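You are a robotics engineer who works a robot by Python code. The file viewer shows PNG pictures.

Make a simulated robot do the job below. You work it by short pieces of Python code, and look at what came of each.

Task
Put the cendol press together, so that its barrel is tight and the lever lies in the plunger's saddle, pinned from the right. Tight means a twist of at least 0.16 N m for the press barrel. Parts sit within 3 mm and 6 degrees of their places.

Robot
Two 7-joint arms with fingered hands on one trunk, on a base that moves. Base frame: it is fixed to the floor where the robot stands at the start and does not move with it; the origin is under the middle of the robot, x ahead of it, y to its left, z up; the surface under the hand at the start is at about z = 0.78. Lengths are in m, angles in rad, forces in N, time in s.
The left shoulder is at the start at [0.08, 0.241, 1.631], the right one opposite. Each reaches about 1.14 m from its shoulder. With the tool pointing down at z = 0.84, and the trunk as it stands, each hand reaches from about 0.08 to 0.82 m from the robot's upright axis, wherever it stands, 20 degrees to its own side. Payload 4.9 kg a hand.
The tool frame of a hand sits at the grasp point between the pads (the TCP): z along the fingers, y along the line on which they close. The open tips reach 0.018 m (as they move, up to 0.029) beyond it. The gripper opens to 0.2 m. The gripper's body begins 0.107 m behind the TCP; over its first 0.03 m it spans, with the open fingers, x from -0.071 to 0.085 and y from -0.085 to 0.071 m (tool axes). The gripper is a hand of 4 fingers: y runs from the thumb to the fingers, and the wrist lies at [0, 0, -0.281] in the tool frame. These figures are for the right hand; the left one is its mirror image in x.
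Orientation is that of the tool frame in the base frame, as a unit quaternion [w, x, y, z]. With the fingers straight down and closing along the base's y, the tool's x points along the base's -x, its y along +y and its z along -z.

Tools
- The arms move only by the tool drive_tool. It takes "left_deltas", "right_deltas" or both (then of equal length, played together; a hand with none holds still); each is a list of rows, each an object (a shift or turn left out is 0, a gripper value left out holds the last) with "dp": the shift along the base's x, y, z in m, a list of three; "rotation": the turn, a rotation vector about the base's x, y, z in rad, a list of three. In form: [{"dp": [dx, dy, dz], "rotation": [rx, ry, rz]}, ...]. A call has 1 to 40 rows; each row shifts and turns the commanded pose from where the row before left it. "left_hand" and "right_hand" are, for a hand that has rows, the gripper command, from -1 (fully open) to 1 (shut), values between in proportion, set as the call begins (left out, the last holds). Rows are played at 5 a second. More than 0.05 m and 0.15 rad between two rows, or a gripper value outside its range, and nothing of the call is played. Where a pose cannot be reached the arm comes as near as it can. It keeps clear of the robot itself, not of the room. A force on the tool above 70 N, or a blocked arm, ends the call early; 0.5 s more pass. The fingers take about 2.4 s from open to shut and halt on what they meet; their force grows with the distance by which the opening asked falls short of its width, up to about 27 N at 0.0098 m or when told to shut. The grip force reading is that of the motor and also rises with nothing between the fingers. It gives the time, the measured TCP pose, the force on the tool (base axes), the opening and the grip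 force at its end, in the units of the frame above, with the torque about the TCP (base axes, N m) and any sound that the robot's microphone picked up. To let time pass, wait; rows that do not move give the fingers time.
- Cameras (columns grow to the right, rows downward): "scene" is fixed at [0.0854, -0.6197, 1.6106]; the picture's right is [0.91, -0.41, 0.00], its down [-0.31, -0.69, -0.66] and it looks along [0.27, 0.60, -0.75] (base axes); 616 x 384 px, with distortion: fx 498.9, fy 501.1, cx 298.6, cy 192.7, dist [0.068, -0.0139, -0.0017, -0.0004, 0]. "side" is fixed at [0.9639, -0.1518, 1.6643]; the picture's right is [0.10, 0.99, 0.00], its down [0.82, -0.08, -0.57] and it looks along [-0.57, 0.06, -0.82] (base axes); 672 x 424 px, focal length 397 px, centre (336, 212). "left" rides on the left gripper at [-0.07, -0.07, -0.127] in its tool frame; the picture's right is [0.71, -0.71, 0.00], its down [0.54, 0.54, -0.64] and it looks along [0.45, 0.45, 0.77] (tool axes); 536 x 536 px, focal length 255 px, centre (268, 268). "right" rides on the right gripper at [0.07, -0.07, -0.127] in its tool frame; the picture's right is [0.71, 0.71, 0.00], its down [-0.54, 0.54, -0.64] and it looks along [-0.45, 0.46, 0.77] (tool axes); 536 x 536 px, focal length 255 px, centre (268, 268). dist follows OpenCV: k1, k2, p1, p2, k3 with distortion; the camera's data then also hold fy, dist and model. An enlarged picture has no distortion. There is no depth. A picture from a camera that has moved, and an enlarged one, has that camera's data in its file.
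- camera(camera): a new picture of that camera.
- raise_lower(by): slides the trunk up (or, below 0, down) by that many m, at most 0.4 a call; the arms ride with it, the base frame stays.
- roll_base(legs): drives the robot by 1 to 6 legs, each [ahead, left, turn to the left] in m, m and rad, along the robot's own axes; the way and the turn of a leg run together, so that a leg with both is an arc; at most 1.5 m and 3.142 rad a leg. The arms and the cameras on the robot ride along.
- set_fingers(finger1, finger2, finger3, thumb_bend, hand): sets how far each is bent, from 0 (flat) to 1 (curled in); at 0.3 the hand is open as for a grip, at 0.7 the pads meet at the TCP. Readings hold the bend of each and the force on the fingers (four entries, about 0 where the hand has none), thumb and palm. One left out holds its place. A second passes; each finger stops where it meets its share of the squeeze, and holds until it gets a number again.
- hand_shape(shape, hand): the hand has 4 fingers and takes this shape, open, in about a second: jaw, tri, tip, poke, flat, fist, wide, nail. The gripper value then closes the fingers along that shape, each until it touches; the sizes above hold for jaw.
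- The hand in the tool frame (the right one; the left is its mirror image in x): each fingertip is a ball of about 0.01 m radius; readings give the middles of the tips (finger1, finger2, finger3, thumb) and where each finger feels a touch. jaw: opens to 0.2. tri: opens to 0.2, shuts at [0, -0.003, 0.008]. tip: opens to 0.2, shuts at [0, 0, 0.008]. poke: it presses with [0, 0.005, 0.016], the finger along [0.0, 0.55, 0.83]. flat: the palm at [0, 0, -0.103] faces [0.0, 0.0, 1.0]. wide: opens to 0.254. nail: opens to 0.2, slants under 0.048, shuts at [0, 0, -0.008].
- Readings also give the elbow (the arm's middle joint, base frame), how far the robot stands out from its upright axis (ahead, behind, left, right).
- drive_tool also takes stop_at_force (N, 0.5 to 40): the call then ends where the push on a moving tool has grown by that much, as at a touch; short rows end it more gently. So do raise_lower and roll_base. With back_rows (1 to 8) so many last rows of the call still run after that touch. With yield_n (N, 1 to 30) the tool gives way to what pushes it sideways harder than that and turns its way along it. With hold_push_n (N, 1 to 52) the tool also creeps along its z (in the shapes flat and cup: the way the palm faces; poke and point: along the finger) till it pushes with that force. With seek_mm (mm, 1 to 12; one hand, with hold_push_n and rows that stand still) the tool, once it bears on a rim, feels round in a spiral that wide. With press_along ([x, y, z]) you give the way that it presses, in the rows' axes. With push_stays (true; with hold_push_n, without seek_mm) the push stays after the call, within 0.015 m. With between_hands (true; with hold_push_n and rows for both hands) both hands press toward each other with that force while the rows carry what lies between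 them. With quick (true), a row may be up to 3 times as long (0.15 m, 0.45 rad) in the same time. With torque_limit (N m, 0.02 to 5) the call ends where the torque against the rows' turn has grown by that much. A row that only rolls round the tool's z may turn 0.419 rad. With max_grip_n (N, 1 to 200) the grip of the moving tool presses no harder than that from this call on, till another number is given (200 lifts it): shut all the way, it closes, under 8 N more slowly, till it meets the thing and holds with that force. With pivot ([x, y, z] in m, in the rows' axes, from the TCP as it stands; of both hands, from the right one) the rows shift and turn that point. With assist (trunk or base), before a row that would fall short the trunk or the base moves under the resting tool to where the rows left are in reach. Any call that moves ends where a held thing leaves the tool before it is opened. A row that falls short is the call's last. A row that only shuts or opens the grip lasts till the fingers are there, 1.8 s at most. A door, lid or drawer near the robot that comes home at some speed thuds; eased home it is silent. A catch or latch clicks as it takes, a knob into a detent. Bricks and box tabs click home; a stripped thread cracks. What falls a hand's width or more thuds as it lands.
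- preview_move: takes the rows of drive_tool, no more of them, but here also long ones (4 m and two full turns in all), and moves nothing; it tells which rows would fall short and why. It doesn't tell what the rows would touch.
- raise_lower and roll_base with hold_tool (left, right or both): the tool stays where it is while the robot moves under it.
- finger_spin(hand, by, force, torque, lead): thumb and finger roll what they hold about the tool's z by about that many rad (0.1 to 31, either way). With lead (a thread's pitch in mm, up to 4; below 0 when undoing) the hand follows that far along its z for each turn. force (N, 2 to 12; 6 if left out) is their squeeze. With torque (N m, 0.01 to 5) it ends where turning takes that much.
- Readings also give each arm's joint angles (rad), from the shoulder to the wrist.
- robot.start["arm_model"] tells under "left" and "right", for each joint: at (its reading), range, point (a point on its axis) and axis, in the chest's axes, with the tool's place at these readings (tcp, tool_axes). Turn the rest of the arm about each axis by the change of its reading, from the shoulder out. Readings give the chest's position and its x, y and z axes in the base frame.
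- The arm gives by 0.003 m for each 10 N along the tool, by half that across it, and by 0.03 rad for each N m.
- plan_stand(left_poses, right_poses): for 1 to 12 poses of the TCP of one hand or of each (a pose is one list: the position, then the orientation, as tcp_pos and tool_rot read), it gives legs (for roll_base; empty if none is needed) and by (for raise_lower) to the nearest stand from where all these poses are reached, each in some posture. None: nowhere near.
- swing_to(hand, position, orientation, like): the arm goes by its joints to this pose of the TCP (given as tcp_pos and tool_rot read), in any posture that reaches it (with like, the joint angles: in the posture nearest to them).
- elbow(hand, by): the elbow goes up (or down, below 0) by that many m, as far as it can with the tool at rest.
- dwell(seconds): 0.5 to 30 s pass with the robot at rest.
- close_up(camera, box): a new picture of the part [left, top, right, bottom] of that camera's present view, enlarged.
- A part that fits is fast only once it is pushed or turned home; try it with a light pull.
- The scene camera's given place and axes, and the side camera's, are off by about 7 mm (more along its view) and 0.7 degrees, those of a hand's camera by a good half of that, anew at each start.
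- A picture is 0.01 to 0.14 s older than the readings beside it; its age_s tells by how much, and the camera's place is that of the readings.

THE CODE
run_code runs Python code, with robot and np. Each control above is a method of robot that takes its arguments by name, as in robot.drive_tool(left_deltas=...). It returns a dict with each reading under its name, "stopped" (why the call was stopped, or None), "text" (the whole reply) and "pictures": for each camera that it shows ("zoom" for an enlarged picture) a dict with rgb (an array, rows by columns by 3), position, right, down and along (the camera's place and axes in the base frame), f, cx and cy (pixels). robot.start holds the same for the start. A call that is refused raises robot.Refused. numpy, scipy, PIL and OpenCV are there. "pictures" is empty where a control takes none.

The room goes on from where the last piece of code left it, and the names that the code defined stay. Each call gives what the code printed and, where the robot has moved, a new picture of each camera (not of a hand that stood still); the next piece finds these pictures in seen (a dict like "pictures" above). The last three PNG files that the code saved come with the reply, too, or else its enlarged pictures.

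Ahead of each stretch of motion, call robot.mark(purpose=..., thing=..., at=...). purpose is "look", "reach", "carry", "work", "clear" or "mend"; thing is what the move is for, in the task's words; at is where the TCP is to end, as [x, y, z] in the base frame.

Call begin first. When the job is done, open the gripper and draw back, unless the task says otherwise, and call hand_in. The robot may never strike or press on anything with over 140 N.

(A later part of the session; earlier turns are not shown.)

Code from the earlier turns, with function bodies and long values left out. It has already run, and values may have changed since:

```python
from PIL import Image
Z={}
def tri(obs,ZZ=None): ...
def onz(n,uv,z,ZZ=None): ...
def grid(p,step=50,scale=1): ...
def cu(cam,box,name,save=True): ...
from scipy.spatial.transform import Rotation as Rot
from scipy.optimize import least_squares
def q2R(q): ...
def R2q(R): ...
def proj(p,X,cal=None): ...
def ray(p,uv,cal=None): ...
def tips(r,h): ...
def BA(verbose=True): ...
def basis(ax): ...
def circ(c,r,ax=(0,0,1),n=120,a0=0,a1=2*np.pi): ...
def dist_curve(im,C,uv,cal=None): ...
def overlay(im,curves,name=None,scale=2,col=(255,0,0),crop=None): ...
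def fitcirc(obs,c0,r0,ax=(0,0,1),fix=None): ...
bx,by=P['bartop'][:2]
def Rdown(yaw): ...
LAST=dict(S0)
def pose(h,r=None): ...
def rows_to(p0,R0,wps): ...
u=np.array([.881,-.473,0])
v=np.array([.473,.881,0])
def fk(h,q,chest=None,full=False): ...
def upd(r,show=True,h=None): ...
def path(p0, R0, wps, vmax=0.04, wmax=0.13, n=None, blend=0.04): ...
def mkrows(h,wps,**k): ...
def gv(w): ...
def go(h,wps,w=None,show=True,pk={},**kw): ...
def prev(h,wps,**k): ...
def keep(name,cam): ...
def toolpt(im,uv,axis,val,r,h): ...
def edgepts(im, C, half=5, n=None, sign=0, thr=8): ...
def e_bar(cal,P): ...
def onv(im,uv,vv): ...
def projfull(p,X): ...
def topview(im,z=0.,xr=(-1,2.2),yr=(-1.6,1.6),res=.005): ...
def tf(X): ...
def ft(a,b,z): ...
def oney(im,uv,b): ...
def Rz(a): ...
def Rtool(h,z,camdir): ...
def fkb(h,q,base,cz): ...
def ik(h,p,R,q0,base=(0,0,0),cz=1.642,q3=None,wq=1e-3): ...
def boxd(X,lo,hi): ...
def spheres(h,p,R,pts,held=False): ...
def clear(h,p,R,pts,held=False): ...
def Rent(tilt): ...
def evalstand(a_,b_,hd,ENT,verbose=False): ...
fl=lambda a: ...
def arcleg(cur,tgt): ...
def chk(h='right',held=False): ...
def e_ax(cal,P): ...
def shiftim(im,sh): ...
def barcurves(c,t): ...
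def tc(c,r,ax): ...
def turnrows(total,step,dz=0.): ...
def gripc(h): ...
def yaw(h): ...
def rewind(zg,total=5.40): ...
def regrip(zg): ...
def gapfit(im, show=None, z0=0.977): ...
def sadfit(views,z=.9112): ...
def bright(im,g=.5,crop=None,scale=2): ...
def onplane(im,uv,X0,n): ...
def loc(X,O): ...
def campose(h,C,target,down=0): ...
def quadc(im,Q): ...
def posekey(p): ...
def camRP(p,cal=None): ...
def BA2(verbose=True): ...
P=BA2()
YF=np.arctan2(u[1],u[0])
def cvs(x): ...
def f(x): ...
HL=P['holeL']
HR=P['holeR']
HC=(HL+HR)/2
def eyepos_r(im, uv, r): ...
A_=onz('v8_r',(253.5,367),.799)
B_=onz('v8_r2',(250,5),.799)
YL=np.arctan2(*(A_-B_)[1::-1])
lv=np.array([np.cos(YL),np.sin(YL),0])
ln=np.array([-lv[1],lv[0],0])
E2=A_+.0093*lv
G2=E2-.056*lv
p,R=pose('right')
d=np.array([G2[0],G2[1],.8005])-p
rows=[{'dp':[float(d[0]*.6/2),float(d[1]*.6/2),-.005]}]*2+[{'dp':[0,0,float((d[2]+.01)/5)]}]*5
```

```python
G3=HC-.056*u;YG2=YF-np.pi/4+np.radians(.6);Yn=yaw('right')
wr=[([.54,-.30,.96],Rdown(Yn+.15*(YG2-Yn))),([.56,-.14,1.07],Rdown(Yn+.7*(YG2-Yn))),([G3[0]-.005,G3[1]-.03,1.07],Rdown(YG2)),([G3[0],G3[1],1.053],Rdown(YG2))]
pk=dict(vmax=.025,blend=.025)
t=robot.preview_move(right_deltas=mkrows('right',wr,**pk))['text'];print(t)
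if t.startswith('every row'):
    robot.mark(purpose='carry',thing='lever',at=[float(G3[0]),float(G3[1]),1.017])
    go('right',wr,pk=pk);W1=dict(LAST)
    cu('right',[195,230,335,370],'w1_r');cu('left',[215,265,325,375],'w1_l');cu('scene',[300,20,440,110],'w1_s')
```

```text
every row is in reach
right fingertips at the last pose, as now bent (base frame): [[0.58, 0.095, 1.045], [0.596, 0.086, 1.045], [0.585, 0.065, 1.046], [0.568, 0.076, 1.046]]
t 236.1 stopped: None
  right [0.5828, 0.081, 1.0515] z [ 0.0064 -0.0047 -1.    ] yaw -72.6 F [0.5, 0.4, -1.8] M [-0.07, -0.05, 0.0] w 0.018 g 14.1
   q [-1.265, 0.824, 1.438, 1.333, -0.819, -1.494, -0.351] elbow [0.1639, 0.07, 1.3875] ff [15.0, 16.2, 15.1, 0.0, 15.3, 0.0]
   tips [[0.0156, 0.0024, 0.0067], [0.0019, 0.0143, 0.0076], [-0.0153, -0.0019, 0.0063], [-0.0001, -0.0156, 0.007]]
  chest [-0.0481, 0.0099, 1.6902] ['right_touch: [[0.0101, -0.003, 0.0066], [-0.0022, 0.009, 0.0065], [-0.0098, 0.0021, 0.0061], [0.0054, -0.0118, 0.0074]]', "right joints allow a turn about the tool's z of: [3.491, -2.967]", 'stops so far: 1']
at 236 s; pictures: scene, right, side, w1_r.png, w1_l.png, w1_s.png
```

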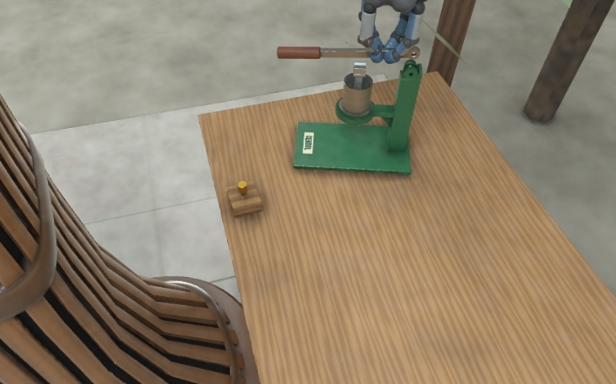

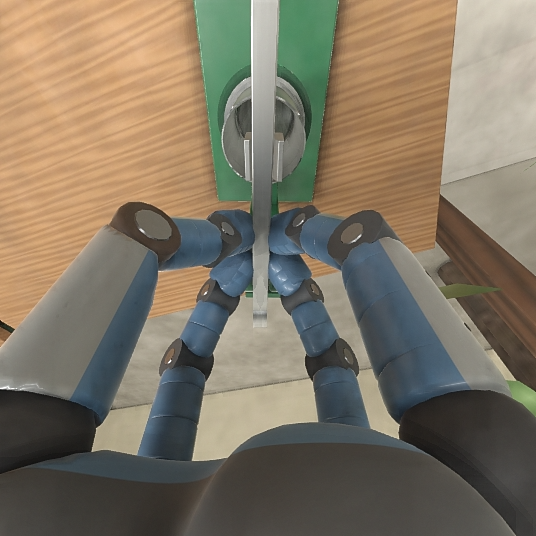

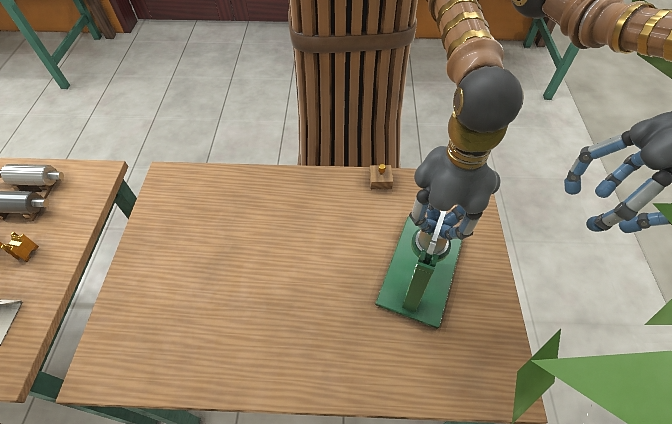

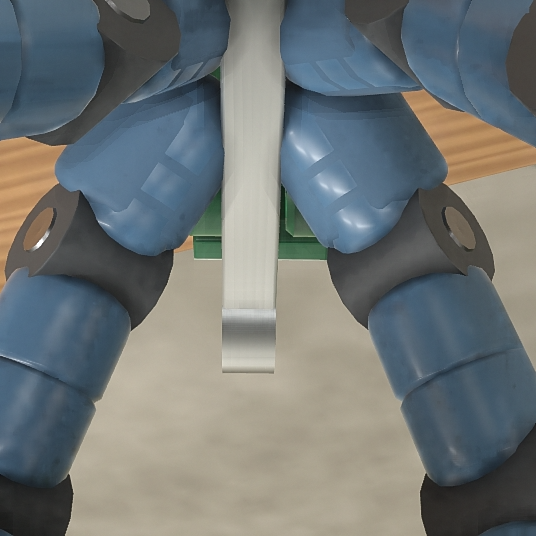

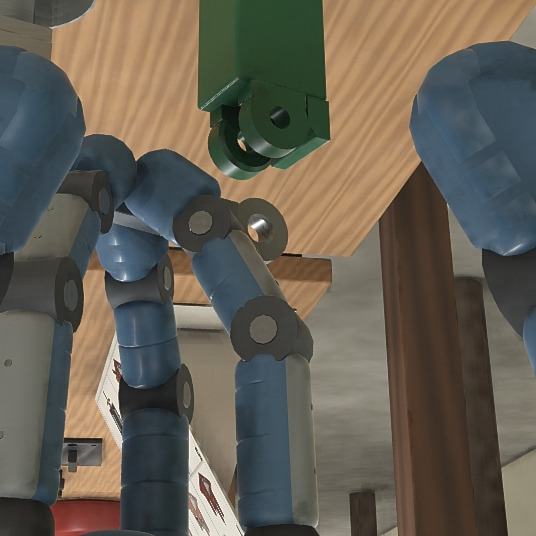

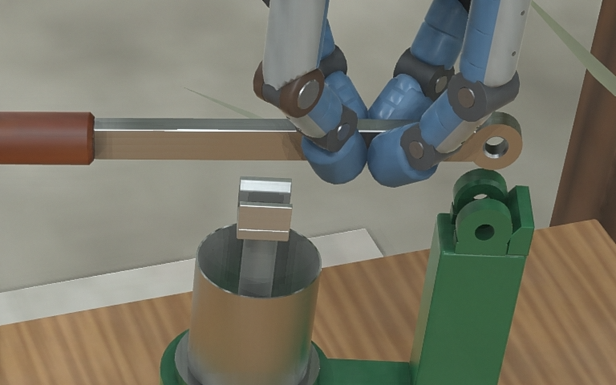

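```python
cu('side',[382,205,494,276],'w1_d');cu('right',[205,70,325,200],'w1_r2');cu('scene',[366,30,468,94],'w1_s2')
```

```text
at 236 s; pictures: w1_d.png, w1_r2.png, w1_s2.png
```

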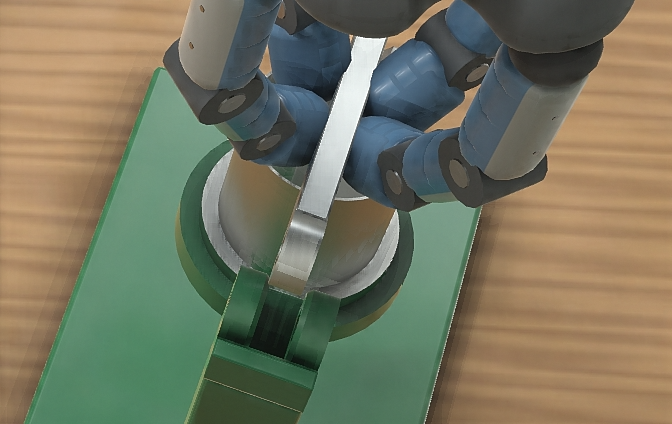

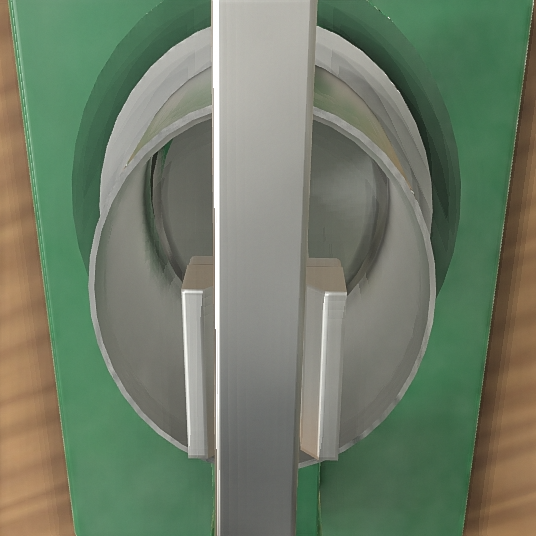

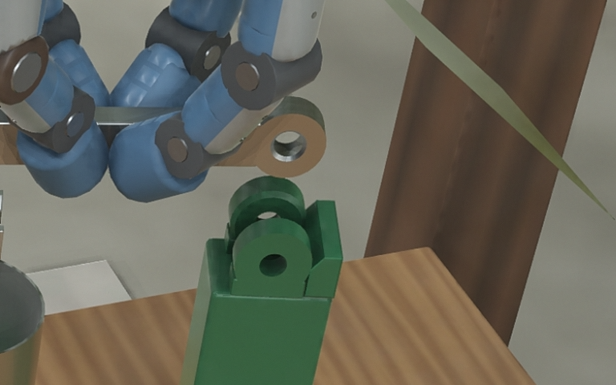

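```python
def anchor(im,X,uv): return shiftim(im,np.array(uv)-proj(im,X))
def fr(a,b_,c): return HC+a*u+b_*v+np.array([0,0,c])
ps=anchor('w1_s2',HR,(273,264));pl_=anchor('w1_l',HL,(279,117));ps1=anchor('w1_s',HR,(484,232));
print('shifts',proj('w1_s2',HR),proj('w1_l',HL),proj('w1_s',HR))
# side camera: the back stop's top corners and the cheeks give its sideways offset
for uv in [(216,339),(318,373),(207,360),(312,393),(241,266),(271,275),(309,291),(341,297)]:
    print(uv,loc(onz('w1_d',uv,HC[2]+.004),HC))
def levpts(x):
    E=fr(*x[:3]);Rm=Rz(YF)@Rot.from_euler('ZYX',[x[3],-x[4],x[5]]).as_matrix()
    return lambda a,b_,c:E+np.asarray(np.stack(np.broadcast_arrays(a,b_,c),-1),float)@Rm.T
sL=np.array([-.18,-.009])
def f(x):
    g=levpts(x);r=[]
    r+=list(proj(ps,g(0,-.005,0))-(290,146))+list(proj(pl_,g(0,.005,0))-(260,227))
    r+=[dist_curve('w1_d',g(sL,-.005,.0075),uv) for uv in [(298,211),(355,40)]]+[dist_curve('w1_d',g(sL,.005,.0075),uv) for uv in [(327,219),(386,40)]]
    r+=[dist_curve(ps1,g(sL,-.005,-.0075),uv) for uv in [(100,160),(290,160)]]+[dist_curve(ps1,g(sL,.005,.0075),uv) for uv in [(100,118),(285,119)]]
    r+=[x[5]/.01]
    return r
s=least_squares(f,[0,0,.035,0,0,0],x_scale=[.001]*3+[.01]*3);x=s.x;print(x[:3]*1000,np.degrees(x[3:]),np.round(s.fun,1))
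g=levpts(x);print('bar at saddle',loc(g(-.1,0,0),HC))
zs=1.0145
for uv in [(182,291),(347,292),(189,458),(337,460)]: print('saddle',loc(onz('w1_r2',uv,zs),HC))
for uv in [(212,0),(317,0),(217,536),(297,536)]: print('bar',loc(onz('w1_r2',uv,g(-.1,0,.0075)[2]),HC))
for uv in [(222,309),(276,309)]: print('eye',loc(onz('w1_r',uv,g(-.01,0,.0075)[2]),HC))
for uv in [(194,259),(327,259)]: print('stop',loc(onz('w1_r',uv,HC[2]+.0037),HC))
```

```text
shifts [272.5429 264.5093] [280.9872 116.9609] [484.1601 231.7553]
(216, 339) [ 17.0243 -15.8542   4.    ]
(318, 373) [16.5252 16.1174  4.    ]
(207, 360) [ 25.0517 -16.4508   4.    ]
(312, 393) [23.8097 16.108   4.    ]
(241, 266) [-10.8505 -15.555    4.    ]
(271, 275) [-11.2714  -5.9951   4.    ]
(309, 291) [-10.207    6.4542   4.    ]
(341, 297) [-11.8992  16.2115   4.    ]
[-0.4436 -1.1732 37.9704] [-0.9292  3.102  -0.0672] [-0.7 -0.5  1.  -0.2 -2.5 -1.7  1.9  1.6  0.7 -0.5 -0.3 -0.1 -0.1]
bar at saddle [-100.2784    0.4461   32.5591]
saddle [-113.9037  -10.3133    6.964 ]
saddle [-114.0546   12.3709    6.964 ]
saddle [-90.4661 -10.3894   6.964 ]
saddle [-90.4293  12.1173   6.964 ]
bar [-147.3808   -3.5781   40.0481]
bar [-147.5014    6.1815   40.0481]
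bar [-93.8531  -4.5547  40.0481]
bar [-93.9755   5.5361  40.0481]
eye [-10.8161  -6.3149  44.9183]
eye [-10.9351   3.8112  44.9183]
stop [ 20.3667 -15.6613   3.7   ]
stop [19.9892 16.2835  3.7   ]
at 236 s; pictures: none, as the robot has not moved
```

```python
rv=v*np.radians(2.9)+np.array([0,0,np.radians(.6)])
rows=[{'dp':fl(v*.0007/3+[0,0,-.002]),'rotation':fl(rv/3)}]*3+[{'dp':[0,0,-.003]}]*7+[{'dp':[0,0,-.0015]}]*9
robot.mark(purpose='carry',thing='lever',at=[float(G3[0]),float(G3[1]),1.016])
upd(robot.drive_tool(right_deltas=rows,stop_at_force=5),h='right');W2=dict(LAST)
cu('side',[382,205,494,276],'w2_d');cu('left',[225,250,315,340],'w2_l');cu('scene',[335,35,445,110],'w2_s')
```

```text
t 240.3 stopped: stopped in row 19 (right hand): the force on the tool changed by as much as was asked; the commanded pose now lies on the row's line, as far along as the tool got
  right [0.5828, 0.0813, 1.0154] z [-0.0426  0.0162 -0.999 ] yaw -72.0 F [0.3, 0.2, -1.2] M [-0.02, -0.1, 0.06] w 0.0179 g 14.0
   q [-1.199, 0.812, 1.433, 1.218, -0.794, -1.463, -0.344] elbow [0.1812, 0.0539, 1.3861] ff [15.3, 16.5, 14.7, 0.0, 16.2, 0.0]
   tips [[0.0156, 0.0024, 0.0067], [0.0019, 0.0143, 0.0076], [-0.0153, -0.0019, 0.0063], [-0.0002, -0.0167, 0.0059]]
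  chest [-0.0477, 0.0101, 1.6902] ['right_touch: [[0.0098, -0.0028, 0.007], [-0.0023, 0.0091, 0.0068], [-0.0102, 0.003, 0.0062], [0.0048, -0.0105, 0.0052]]', "right joints allow a turn about the tool's z of: [3.491, -2.967]", 'stops so far: 1', "stopped in row 19 (right hand): the force on the tool changed by as much as was asked; the commanded pose now lies on the row's line, as far along as the tool got"]
at 240 s; pictures: scene, right, side, w2_d.png, w2_l.png, w2_s.png
```

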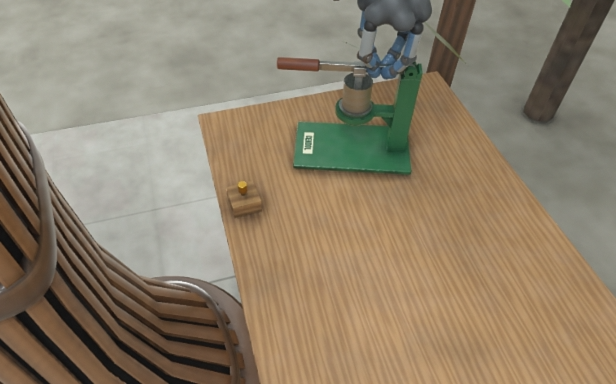

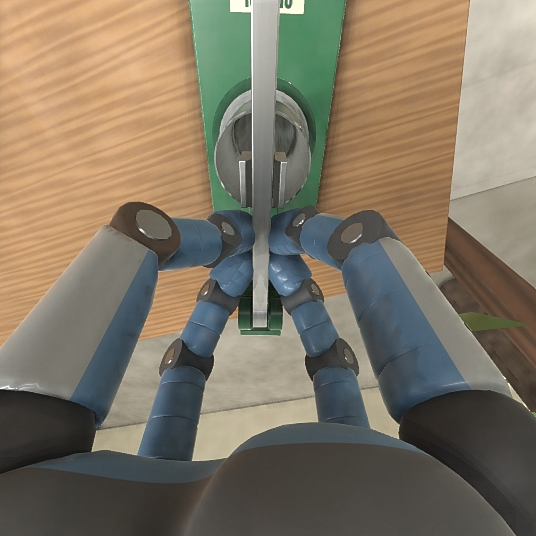

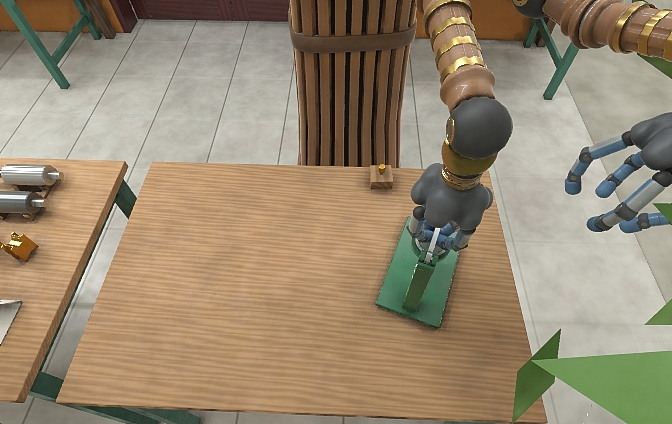

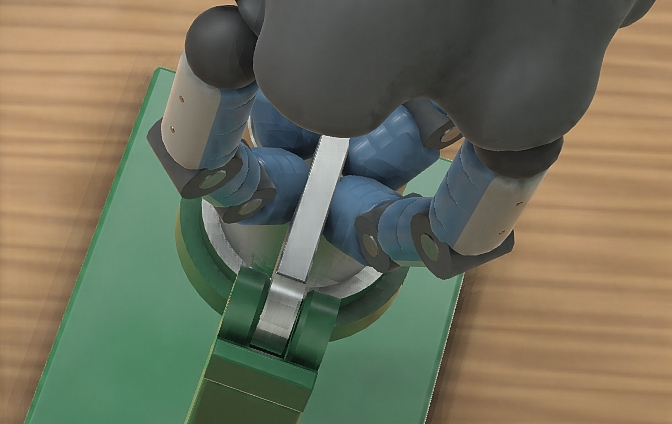

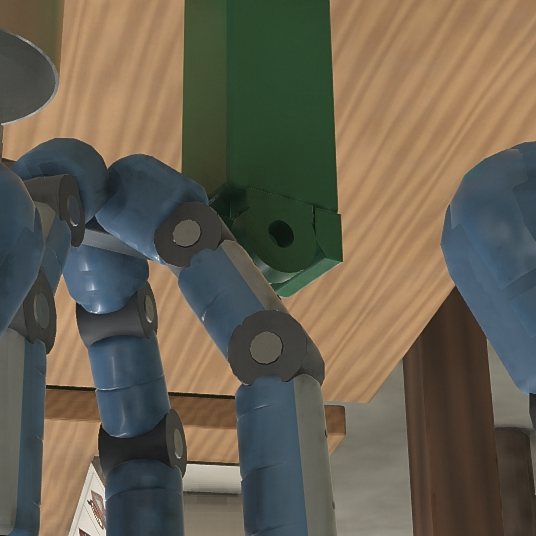

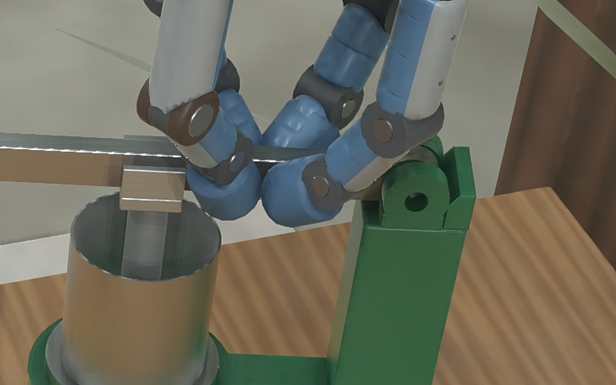

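```python
cu('right',[215,270,305,360],'w2_r');cu('right',[205,110,325,230],'w2_r2')
cu('scene',[265,40,367,104],'w2_s2')
```

```text
at 240 s; pictures: w2_r.png, w2_r2.png, w2_s2.png
```

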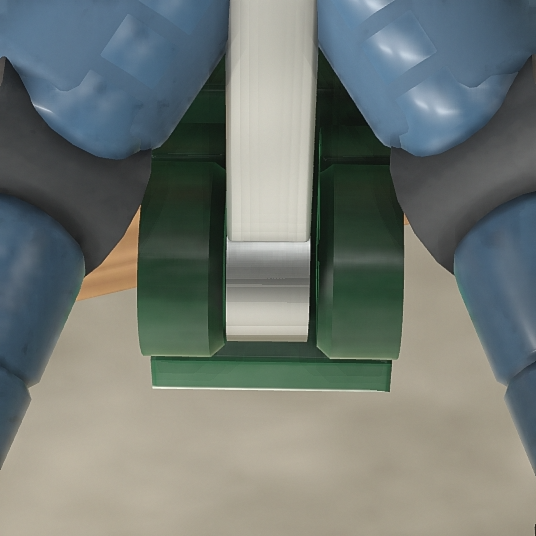

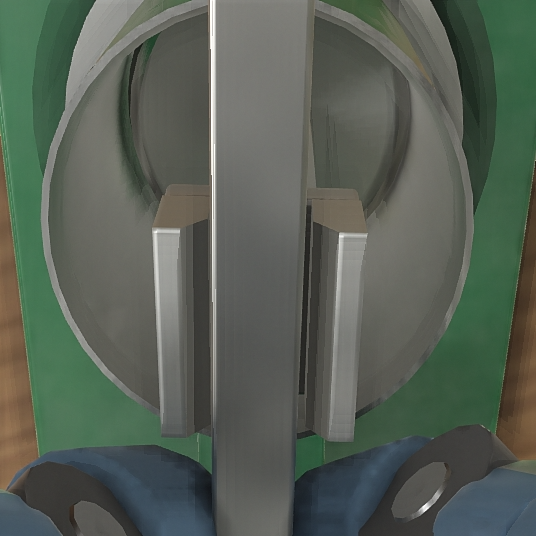

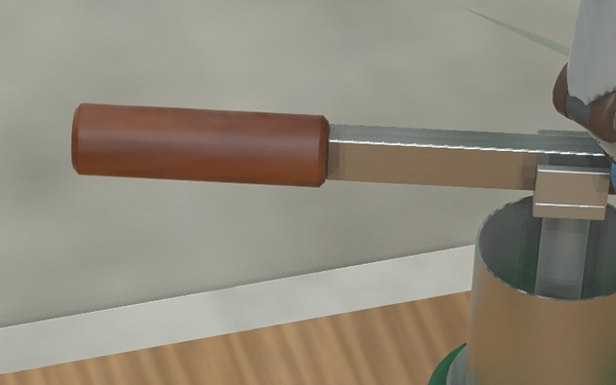

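```python
def tang(im,uv):
    # signed distance of a ray from the fork's hole axis, and the unit normal (u,z) along which it is measured
    o,d=ray(im,uv);a=np.array([(o-HC)@u,o[2]-HC[2]]);dd=np.array([d@u,d[2]]);dd/=np.linalg.norm(dd);n=np.array([-dd[1],dd[0]])
    return round(float(a@n*1000),2),n
for nm,im,uv in [('cheek far R','w2_r',(180,356)),('cheek far L','w2_r',(365,358)),('eye far','w2_r',(267,341)),('step','w2_r',(268,241)),('step side','w2_d',(290,278)),('cheek near side','w2_d',(254,270)),('cheek near side','w2_d',(323,294)),('eye back side','w2_d',(267,349))]:
    print(nm,tang(im,uv))
for uv in [(328,140),(328,178),(71,140),(340,179),(525,189),(340,124),(525,133)]:
    print(uv,loc(onplane('w2_s2',uv,fr(0,-.005 if uv[1]>135 and uv[0]>100 else (0 if uv[0]<100 else .005),0),v),HC))
print(loc(onplane('w1_s',(95,145),fr(0,-.003,0),v),HC))
```

```text
cheek far R (13.68, array([0.6212, 0.7837]))
cheek far L (13.56, array([0.6217, 0.7833]))
eye far (11.66, array([0.6291, 0.7773]))
step (-0.89, array([0.677, 0.736]))
step side (-12.73, array([ 0.8523, -0.523 ]))
cheek near side (-11.47, array([ 0.8532, -0.5216]))
cheek near side (-11.32, array([ 0.8533, -0.5215]))
eye back side (10.54, array([ 0.8678, -0.4968]))
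(328, 140) [-181.2082   -4.9994    8.6909]
(328, 178) [-180.7199   -4.9995   -6.2979]
(71, 140) [-267.3307   -0.        0.7703]
(340, 179) [-176.6987   -4.9994   -6.4851]
(525, 189) [-114.9252   -4.9994   -7.2092]
(340, 124) [-177.6475    4.9995    8.2005]
(525, 133) [-116.1827    4.9994    7.8209]
[-179.5767   -2.9997   28.053 ]
at 240 s; pictures: none, as the robot has not moved
```

```python
robot.mark(purpose='work',thing='lever',at=fl(pose('right')[0]+.0025*u))
rows=[{'dp':[0,0,.001]}]+[{'dp':fl(u*.0008)}]*6+[{'dp':[0,0,-.001]}]
upd(robot.drive_tool(right_deltas=rows,stop_at_force=3,back_rows=1),h='right');W3=dict(LAST)
print(loc(pose('right')[0],pose('right',W2)[0]))
cu('right',[215,270,305,360],'w3_r');cu('side',[382,205,494,276],'w3_d');cu('scene',[265,40,367,104],'w3_s2')
```

```text
t 243.0 stopped: None
  right [0.5855, 0.0809, 1.0157] z [-0.0398  0.0166 -0.9991] yaw -72.0 F [-0.8, -0.1, -3.3] M [-0.05, -0.07, 0.03] w 0.0185 g 14.2
   q [-1.19, 0.813, 1.426, 1.21, -0.796, -1.461, -0.342] elbow [0.1863, 0.0562, 1.3858] ff [15.6, 16.2, 15.7, 0.1, 15.5, 0.0]
   tips [[0.0156, 0.0024, 0.0067], [0.0019, 0.0143, 0.0076], [-0.0153, -0.0019, 0.0063], [-0.0002, -0.0167, 0.0059]]
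  chest [-0.0479, 0.01, 1.6902] ['right_touch: [[0.0101, -0.0033, 0.0073], [-0.0026, 0.0088, 0.0075], [-0.0099, 0.0014, 0.0062], [0.0057, -0.0113, 0.0054]]', "right joints allow a turn about the tool's z of: [3.491, -2.967]", 'a touch in row 7; it went on from row 8', 'stops so far: 1']
[2.5679 0.9247 0.3   ]
at 243 s; pictures: scene, side, w3_r.png, w3_d.png, w3_s2.png
```

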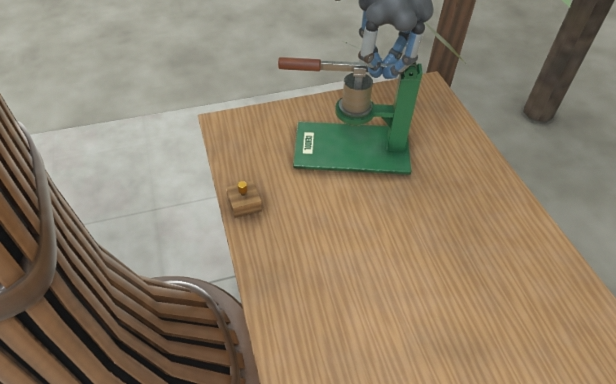

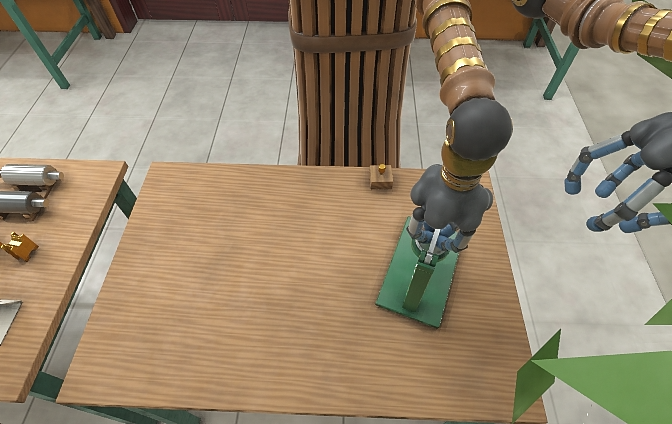

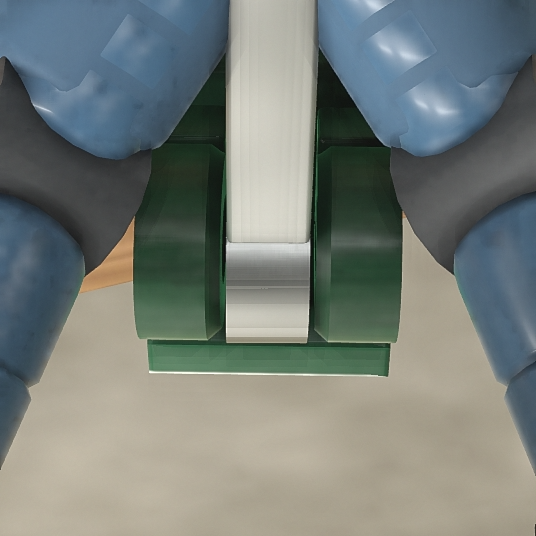

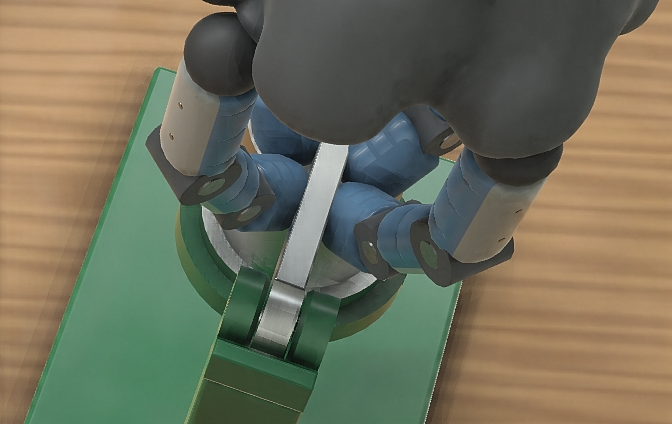

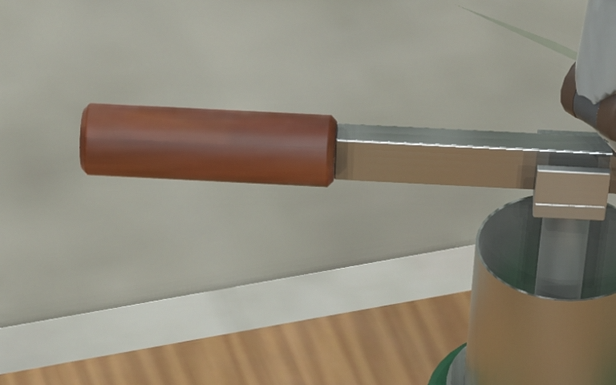

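```python
import inspect
for c in ['scene','side','left']:
    r=robot.camera(camera=c); im=r['pictures'][c]
    Image.fromarray(im['rgb']).resize((im['rgb'].shape[1]*2,im['rgb'].shape[0]*2),Image.LANCZOS).save('ov_%s.png'%c)
```

```text
at 243 s; pictures: ov_scene.png, ov_side.png, ov_left.png
```

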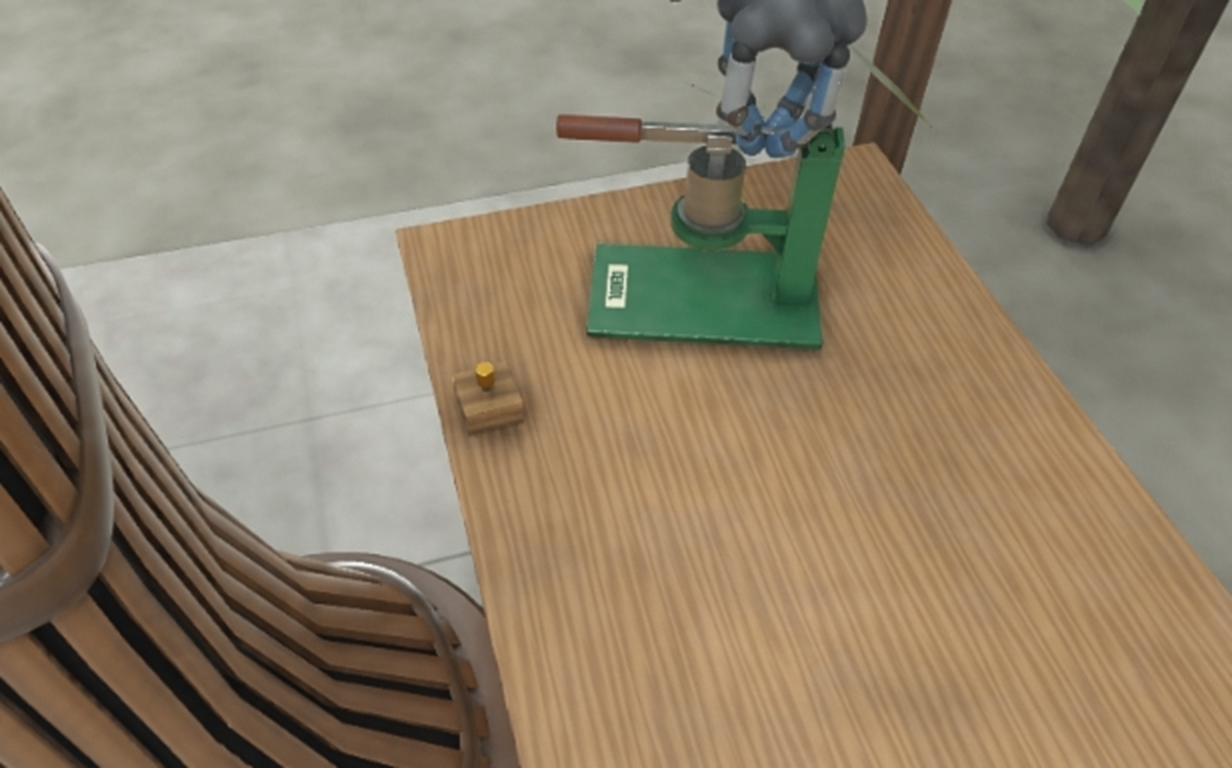

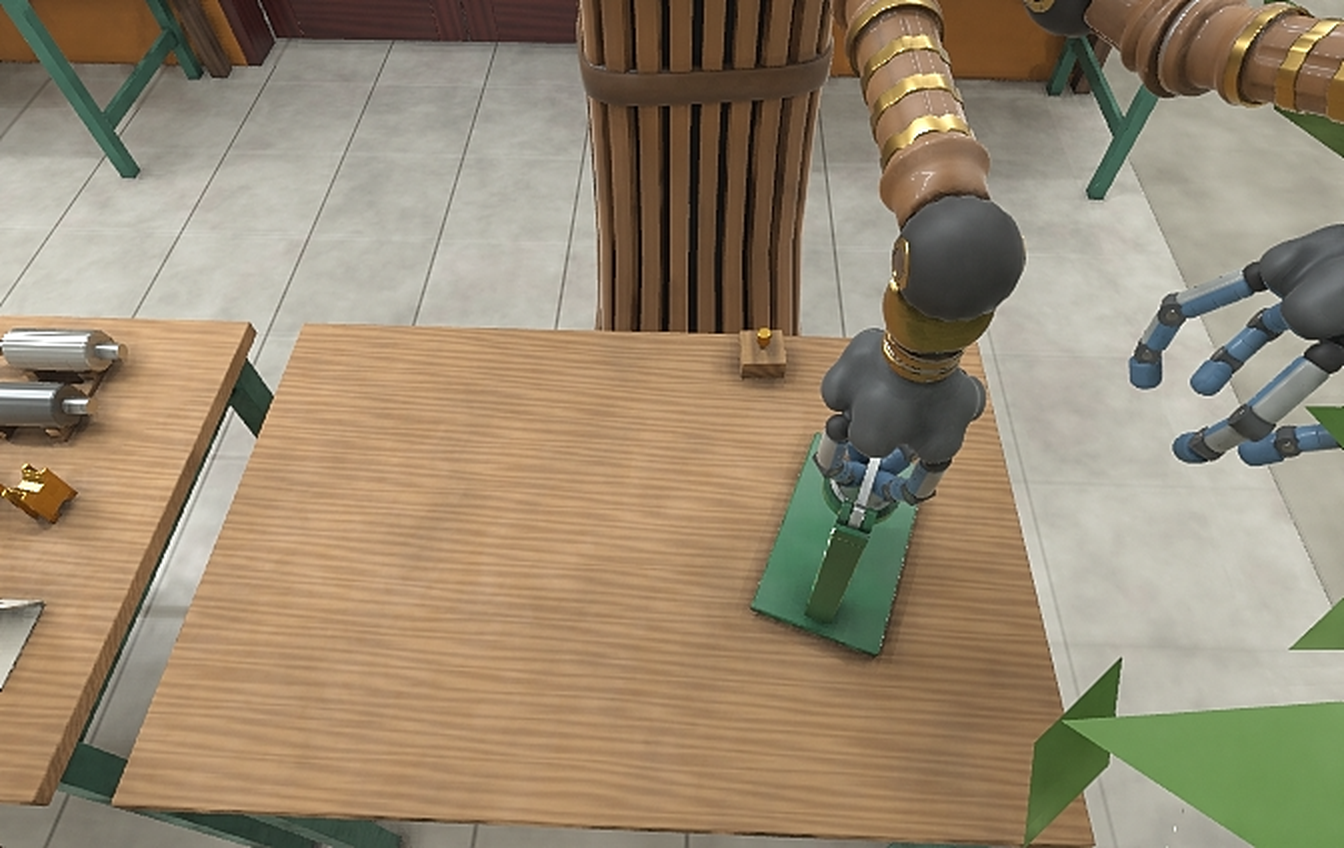

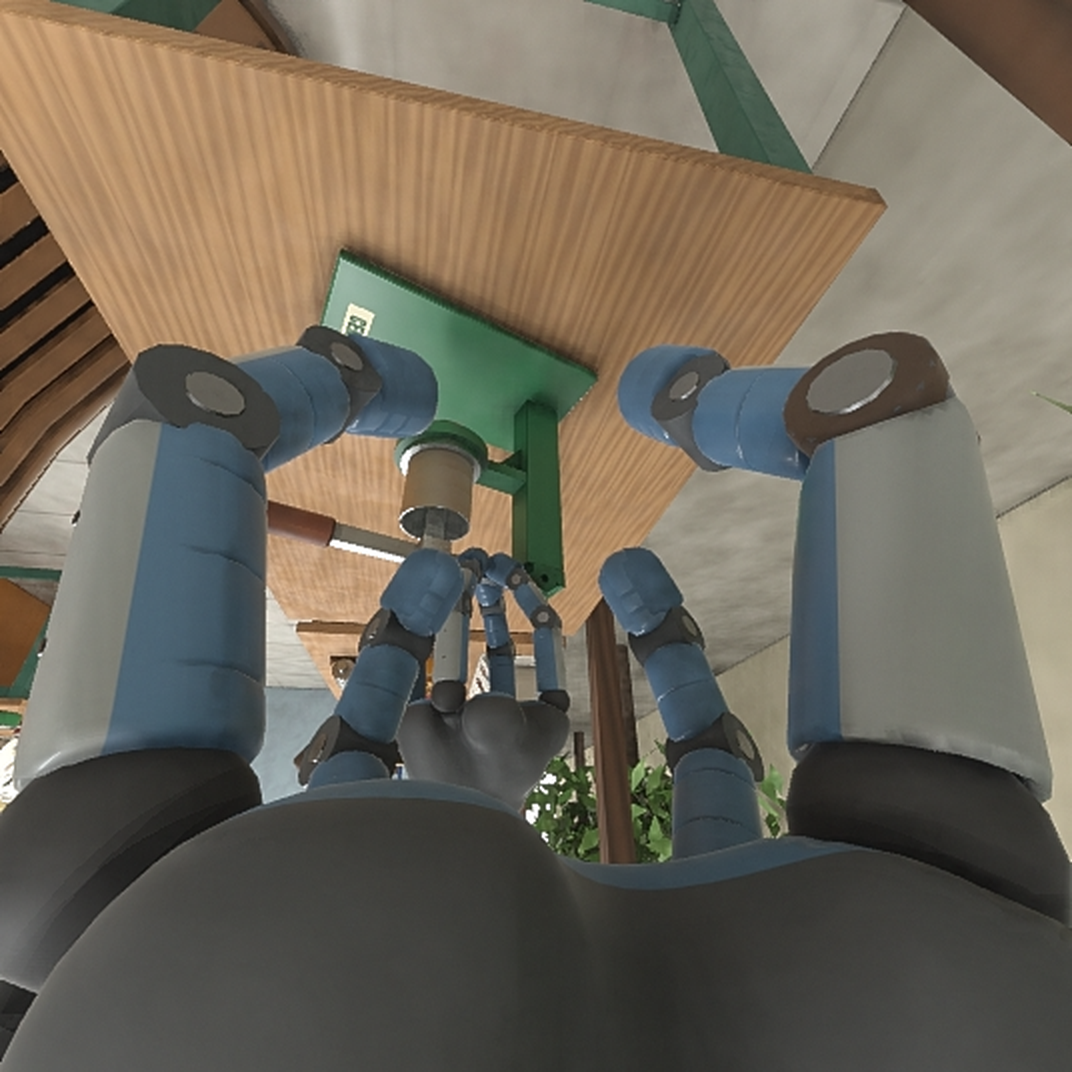

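```python
a=cu('side',[382,205,494,276],'x0_s')
b=cu('left',[225,250,315,340],'x0_l')
r=robot.camera(camera='right'); im=r['pictures']['right']
print(proj(im,HR),proj(im,HC))
c=proj(im,HC).ravel()
bx=[int(c[0]-50),int(c[1]-50),int(c[0]+50),int(c[1]+50)]
print(bx)
d=cu('right',bx,'x0_r')
```

```text
Traceback (most recent call last):
  File "code108", line 5, in <module>
    print(proj(im,HR),proj(im,HC))
          ~~~~^^^^^^^
  File "code12", line 16, in proj
    R,o=camRP(p,cal); d=(np.asarray(X,float)-o)@R
        ~~~~~^^^^^^^
  File "code79", line 16, in camRP
    d=(cal or CAL)[p['cam']]
                   ~^^^^^^^
KeyError: 'cam'
at 243 s; pictures: x0_s.png, x0_l.png
```

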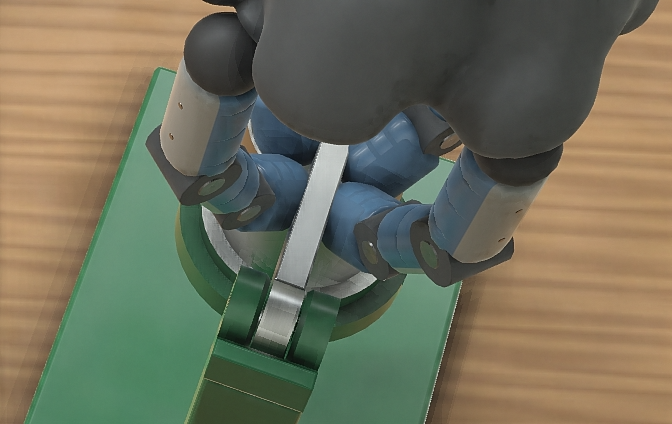

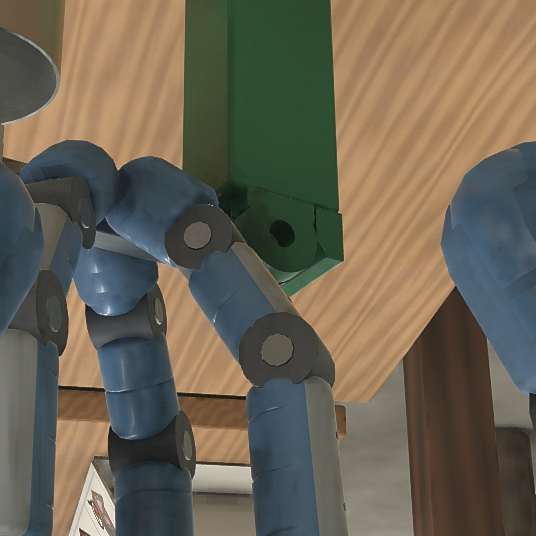

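```python
def snap(cam):
    im=robot.camera(camera=cam)['pictures'][cam]; im['cam']=cam; return im
def around(cam,X,half,name,save=True):
    im=snap(cam); c=proj(im,X).ravel(); H,W=im['rgb'].shape[:2]
    hx=half*(W/H) if cam in('side','scene') else half
    x0=int(np.clip(c[0]-hx,0,W-2*hx)); y0=int(np.clip(c[1]-half,0,H-2*half))
    bx=[x0,y0,int(x0+2*hx),int(y0+2*half)]
    print(cam,c,bx); return cu(cam,bx,name,save)
d=around('right',HC,50,'x0_r')
e=cu('scene',[335,35,445,110],'x0_c')
im=snap('right'); Image.fromarray(im['rgb']).resize((1072,1072),Image.LANCZOS).save('ov_r.png')
```

```text
right [259.7226 310.7478] [209, 260, 309, 360]
at 243 s; pictures: x0_r.png, x0_c.png, ov_r.png
```

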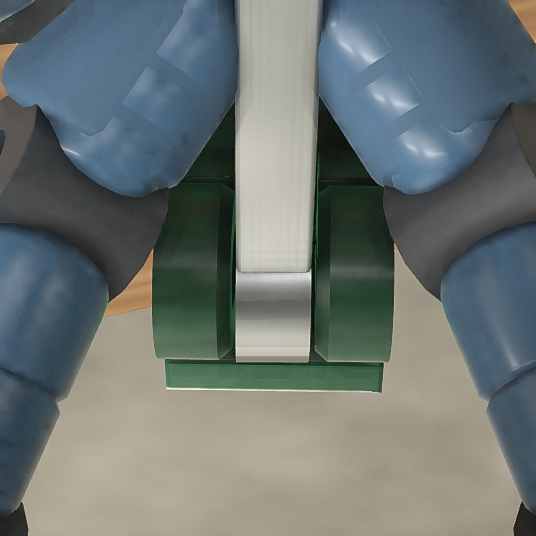

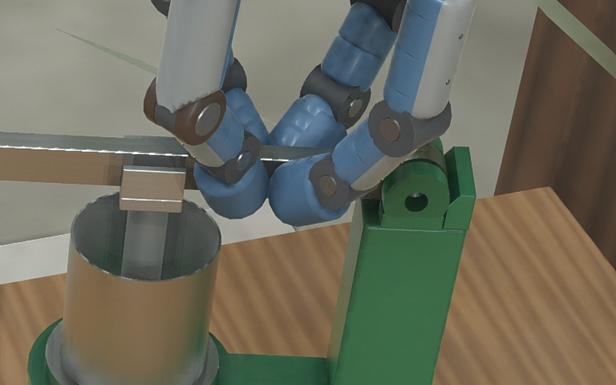

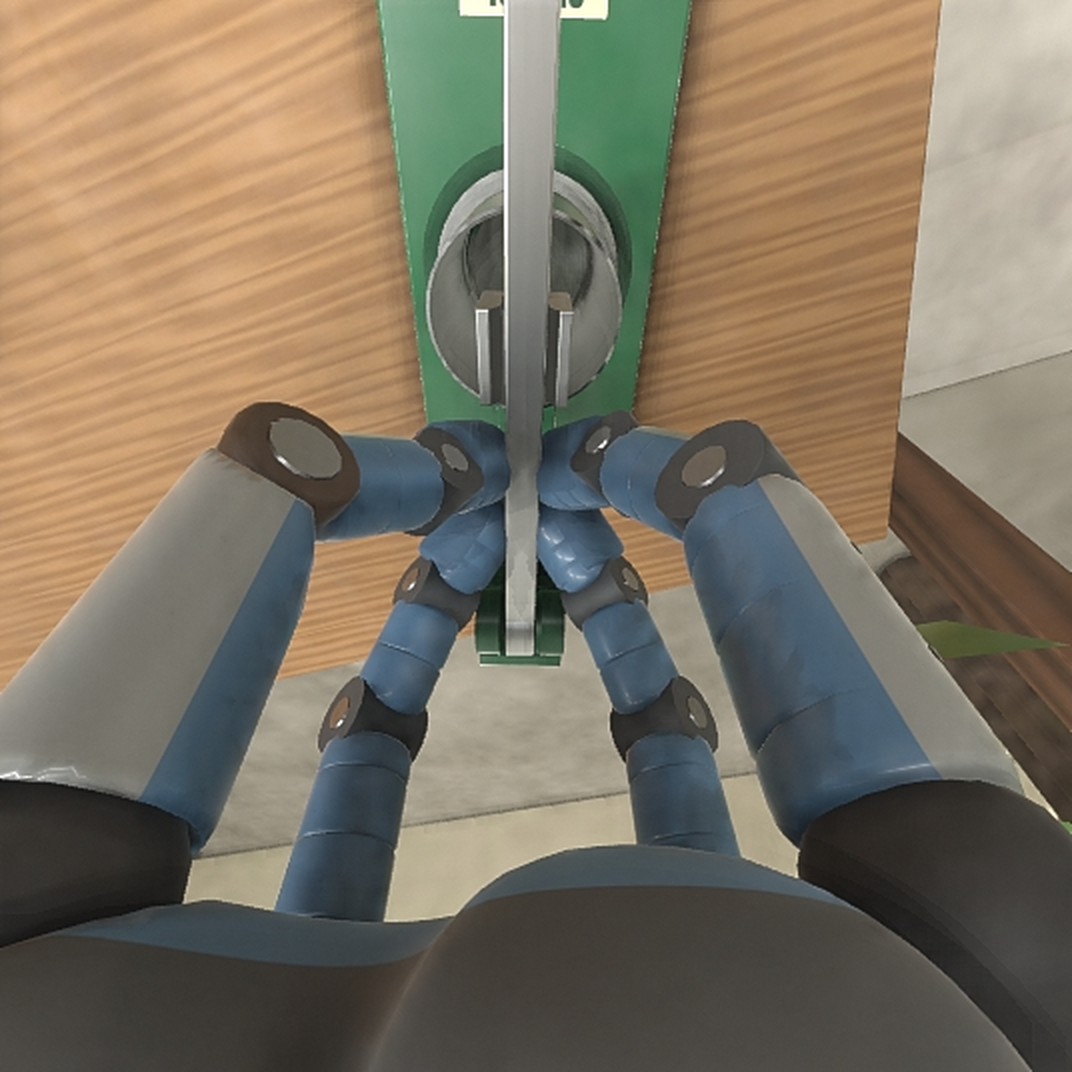

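```python
p0,R0=pose('right'); q0=np.array(LAST['right_joint angles'])
base=tuple(LAST['robot x, y, heading']); cz=LAST['chest position'][2]
pin=np.array(P['pintop']); print(pin)
for name,cd in [('-u',-u),('+v',v),('-u+v',v-u),('-v',-v),('+u',u)]:
    Rg=Rtool('right',[0,0,-1],cd)
    qg,e=ik('right',pin+[0,0,.002],Rg,q0,base,cz)
    Ri=Rot.from_rotvec(u*np.pi/2).as_matrix()@Rg
    q=qg
    for s in np.linspace(0,1,11):
        pp=(1-s)*(pin+[0,0,.08])+s*(HR-.07*v); RR=Rot.from_rotvec(u*np.pi/2*s).as_matrix()@Rg
        q,e2=ik('right',pp,RR,q,base,cz)
    qi,e3=ik('right',HR-.018*v,Ri,q,base,cz)
    print(name,np.round(qg,2),round(e,4),'|',np.round(qi,2),round(e3,4))
Rg=Rtool('right',[0,0,-1],-u); Ri=Rot.from_rotvec(u*np.pi/2).as_matrix()@Rg
up=np.array([0,0,1.])
wps=[(p0+.06*up,R0),(pin+[0,0,.2],Rg),(pin+.002*up,Rg),(pin+.08*up,Rg),(HR-.1*v,Ri),(HR-.018*v,Ri)]
rows=[];pp,RR=p0,R0
for a,b in wps:
    rows.append({'dp':list(map(float,a-pp)),'rotation':list(map(float,Rot.from_matrix(b@RR.T).as_rotvec()))});pp,RR=a,b
print(robot.preview_move(right_deltas=rows)['text'])
a=around('scene',pin-[0,0,.012],32,'pin_c'); b=around('side',pin-[0,0,.012],35,'pin_s')
```

```text
[0.2601 0.0457 0.8433]
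-u [-1.87  0.93  2.4   1.55 -0.75 -0.92 -0.57] 0.0 | [-0.74  0.57  1.83  0.81  0.74 -1.6  -1.53] 0.0
+v [-1.63  1.09  2.56  1.55 -0.83 -0.72  0.73] 0.0 | [-0.68  0.67  2.03  0.81  0.49 -1.67 -0.05] 0.0
-u+v [-1.82  0.97  2.43  1.55 -0.77 -0.88  0.16] 0.0 | [-0.74  0.57  1.83  0.81  0.74 -1.6  -0.75] 0.0
-v [-1.61 -0.21  0.57  1.55  0.12 -1.38 -0.84] 0.0 | [-0.7   0.33  1.17  0.81  1.35 -1.37 -2.97] 0.0
+u [-1.84 -0.25  0.72  1.55  0.17 -1.37 -2.34] 0.0 | [-1.87 -0.16  1.57  1.14 -1.07  0.85 -1.32] 0.0451
every row is in reach
right fingertips at the last pose, as now bent (base frame): [[0.612, 0.032, 1.019], [0.628, 0.024, 1.019], [0.628, 0.023, 0.995], [0.61, 0.033, 0.996]]
scene [242.8151 188.3395] [191, 156, 293, 220]
side [381.8375 169.1639] [326, 134, 436, 204]
at 243 s; pictures: scene, side, pin_c.png, pin_s.png
```

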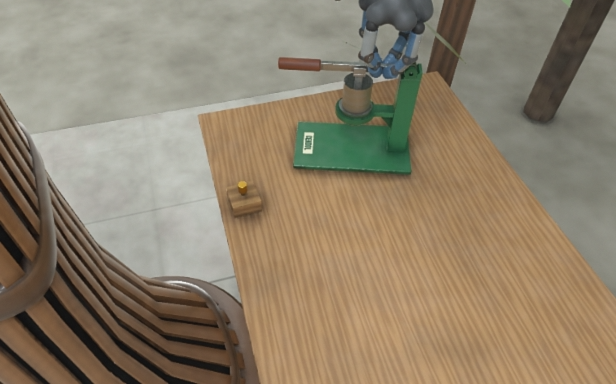

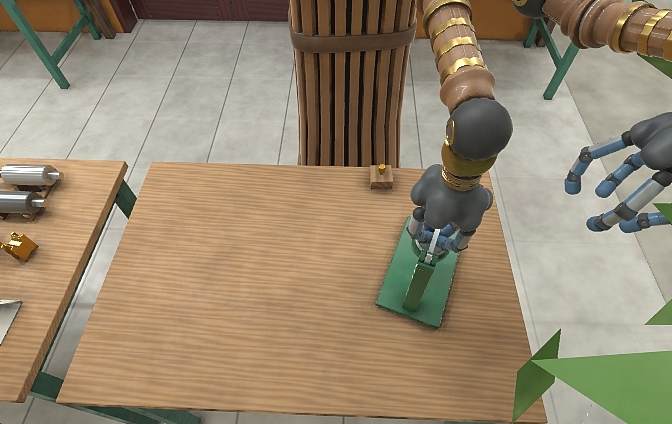

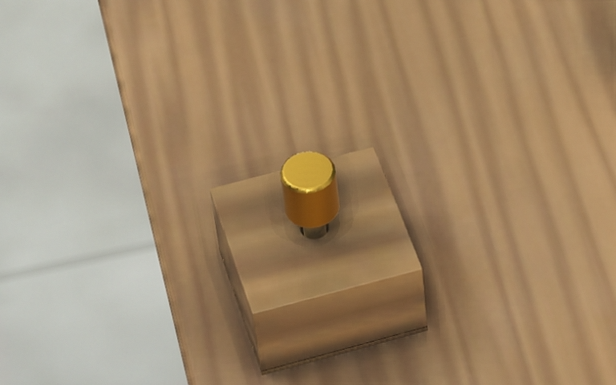

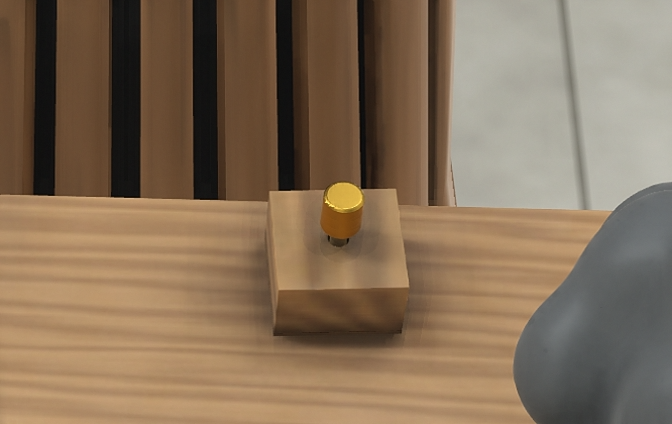

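```python
p0,R0=pose('right')
robot.mark(purpose='carry',thing='lever',at=[float(x) for x in p0+[0,0,-.001]])
r=upd(robot.drive_tool(right_deltas=[{'dp':[0,0,-.0005]},{'dp':[0,0,-.0005]},{'dp':[0,0,0]},{'dp':[0,0,0]}],stop_at_force=2.5),True,'right')
print(r.get('right_mean force'))
d=around('right',HC,50,'x1_r')
e=cu('scene',[335,35,445,110],'x1_c')
```

```text
t 244.0 stopped: stopped in row 3 (right hand): the force on the tool changed by as much as was asked; the commanded pose now lies on the row's line, as far along as the tool got
  right [0.5854, 0.0805, 1.0161] z [-0.0398  0.0166 -0.9991] yaw -72.0 F [1.0, -0.8, -1.3] M [-0.01, -0.09, 0.01] w 0.0179 g 13.8
   q [-1.19, 0.813, 1.426, 1.213, -0.794, -1.463, -0.344] elbow [0.1863, 0.0562, 1.3858] ff [15.6, 16.5, 15.5, 0.1, 15.6, 0.0]
   tips [[0.0156, 0.0024, 0.0067], [0.0019, 0.0143, 0.0076], [-0.0153, -0.0019, 0.0063], [-0.0002, -0.0167, 0.0059]]
  chest [-0.0478, 0.01, 1.6902] ['right_touch: [[0.0102, -0.0024, 0.0067], [-0.0037, 0.0089, 0.0071], [-0.0107, 0.002, 0.0058], [0.0044, -0.0112, 0.0072]]', "right joints allow a turn about the tool's z of: [3.491, -2.967]", 'stops so far: 1', "stopped in row 3 (right hand): the force on the tool changed by as much as was asked; the commanded pose now lies on the row's line, as far along as the tool got"]
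None
right [260.1944 310.2848] [210, 260, 310, 360]
at 244 s; pictures: scene, side, x1_r.png, x1_c.png
```

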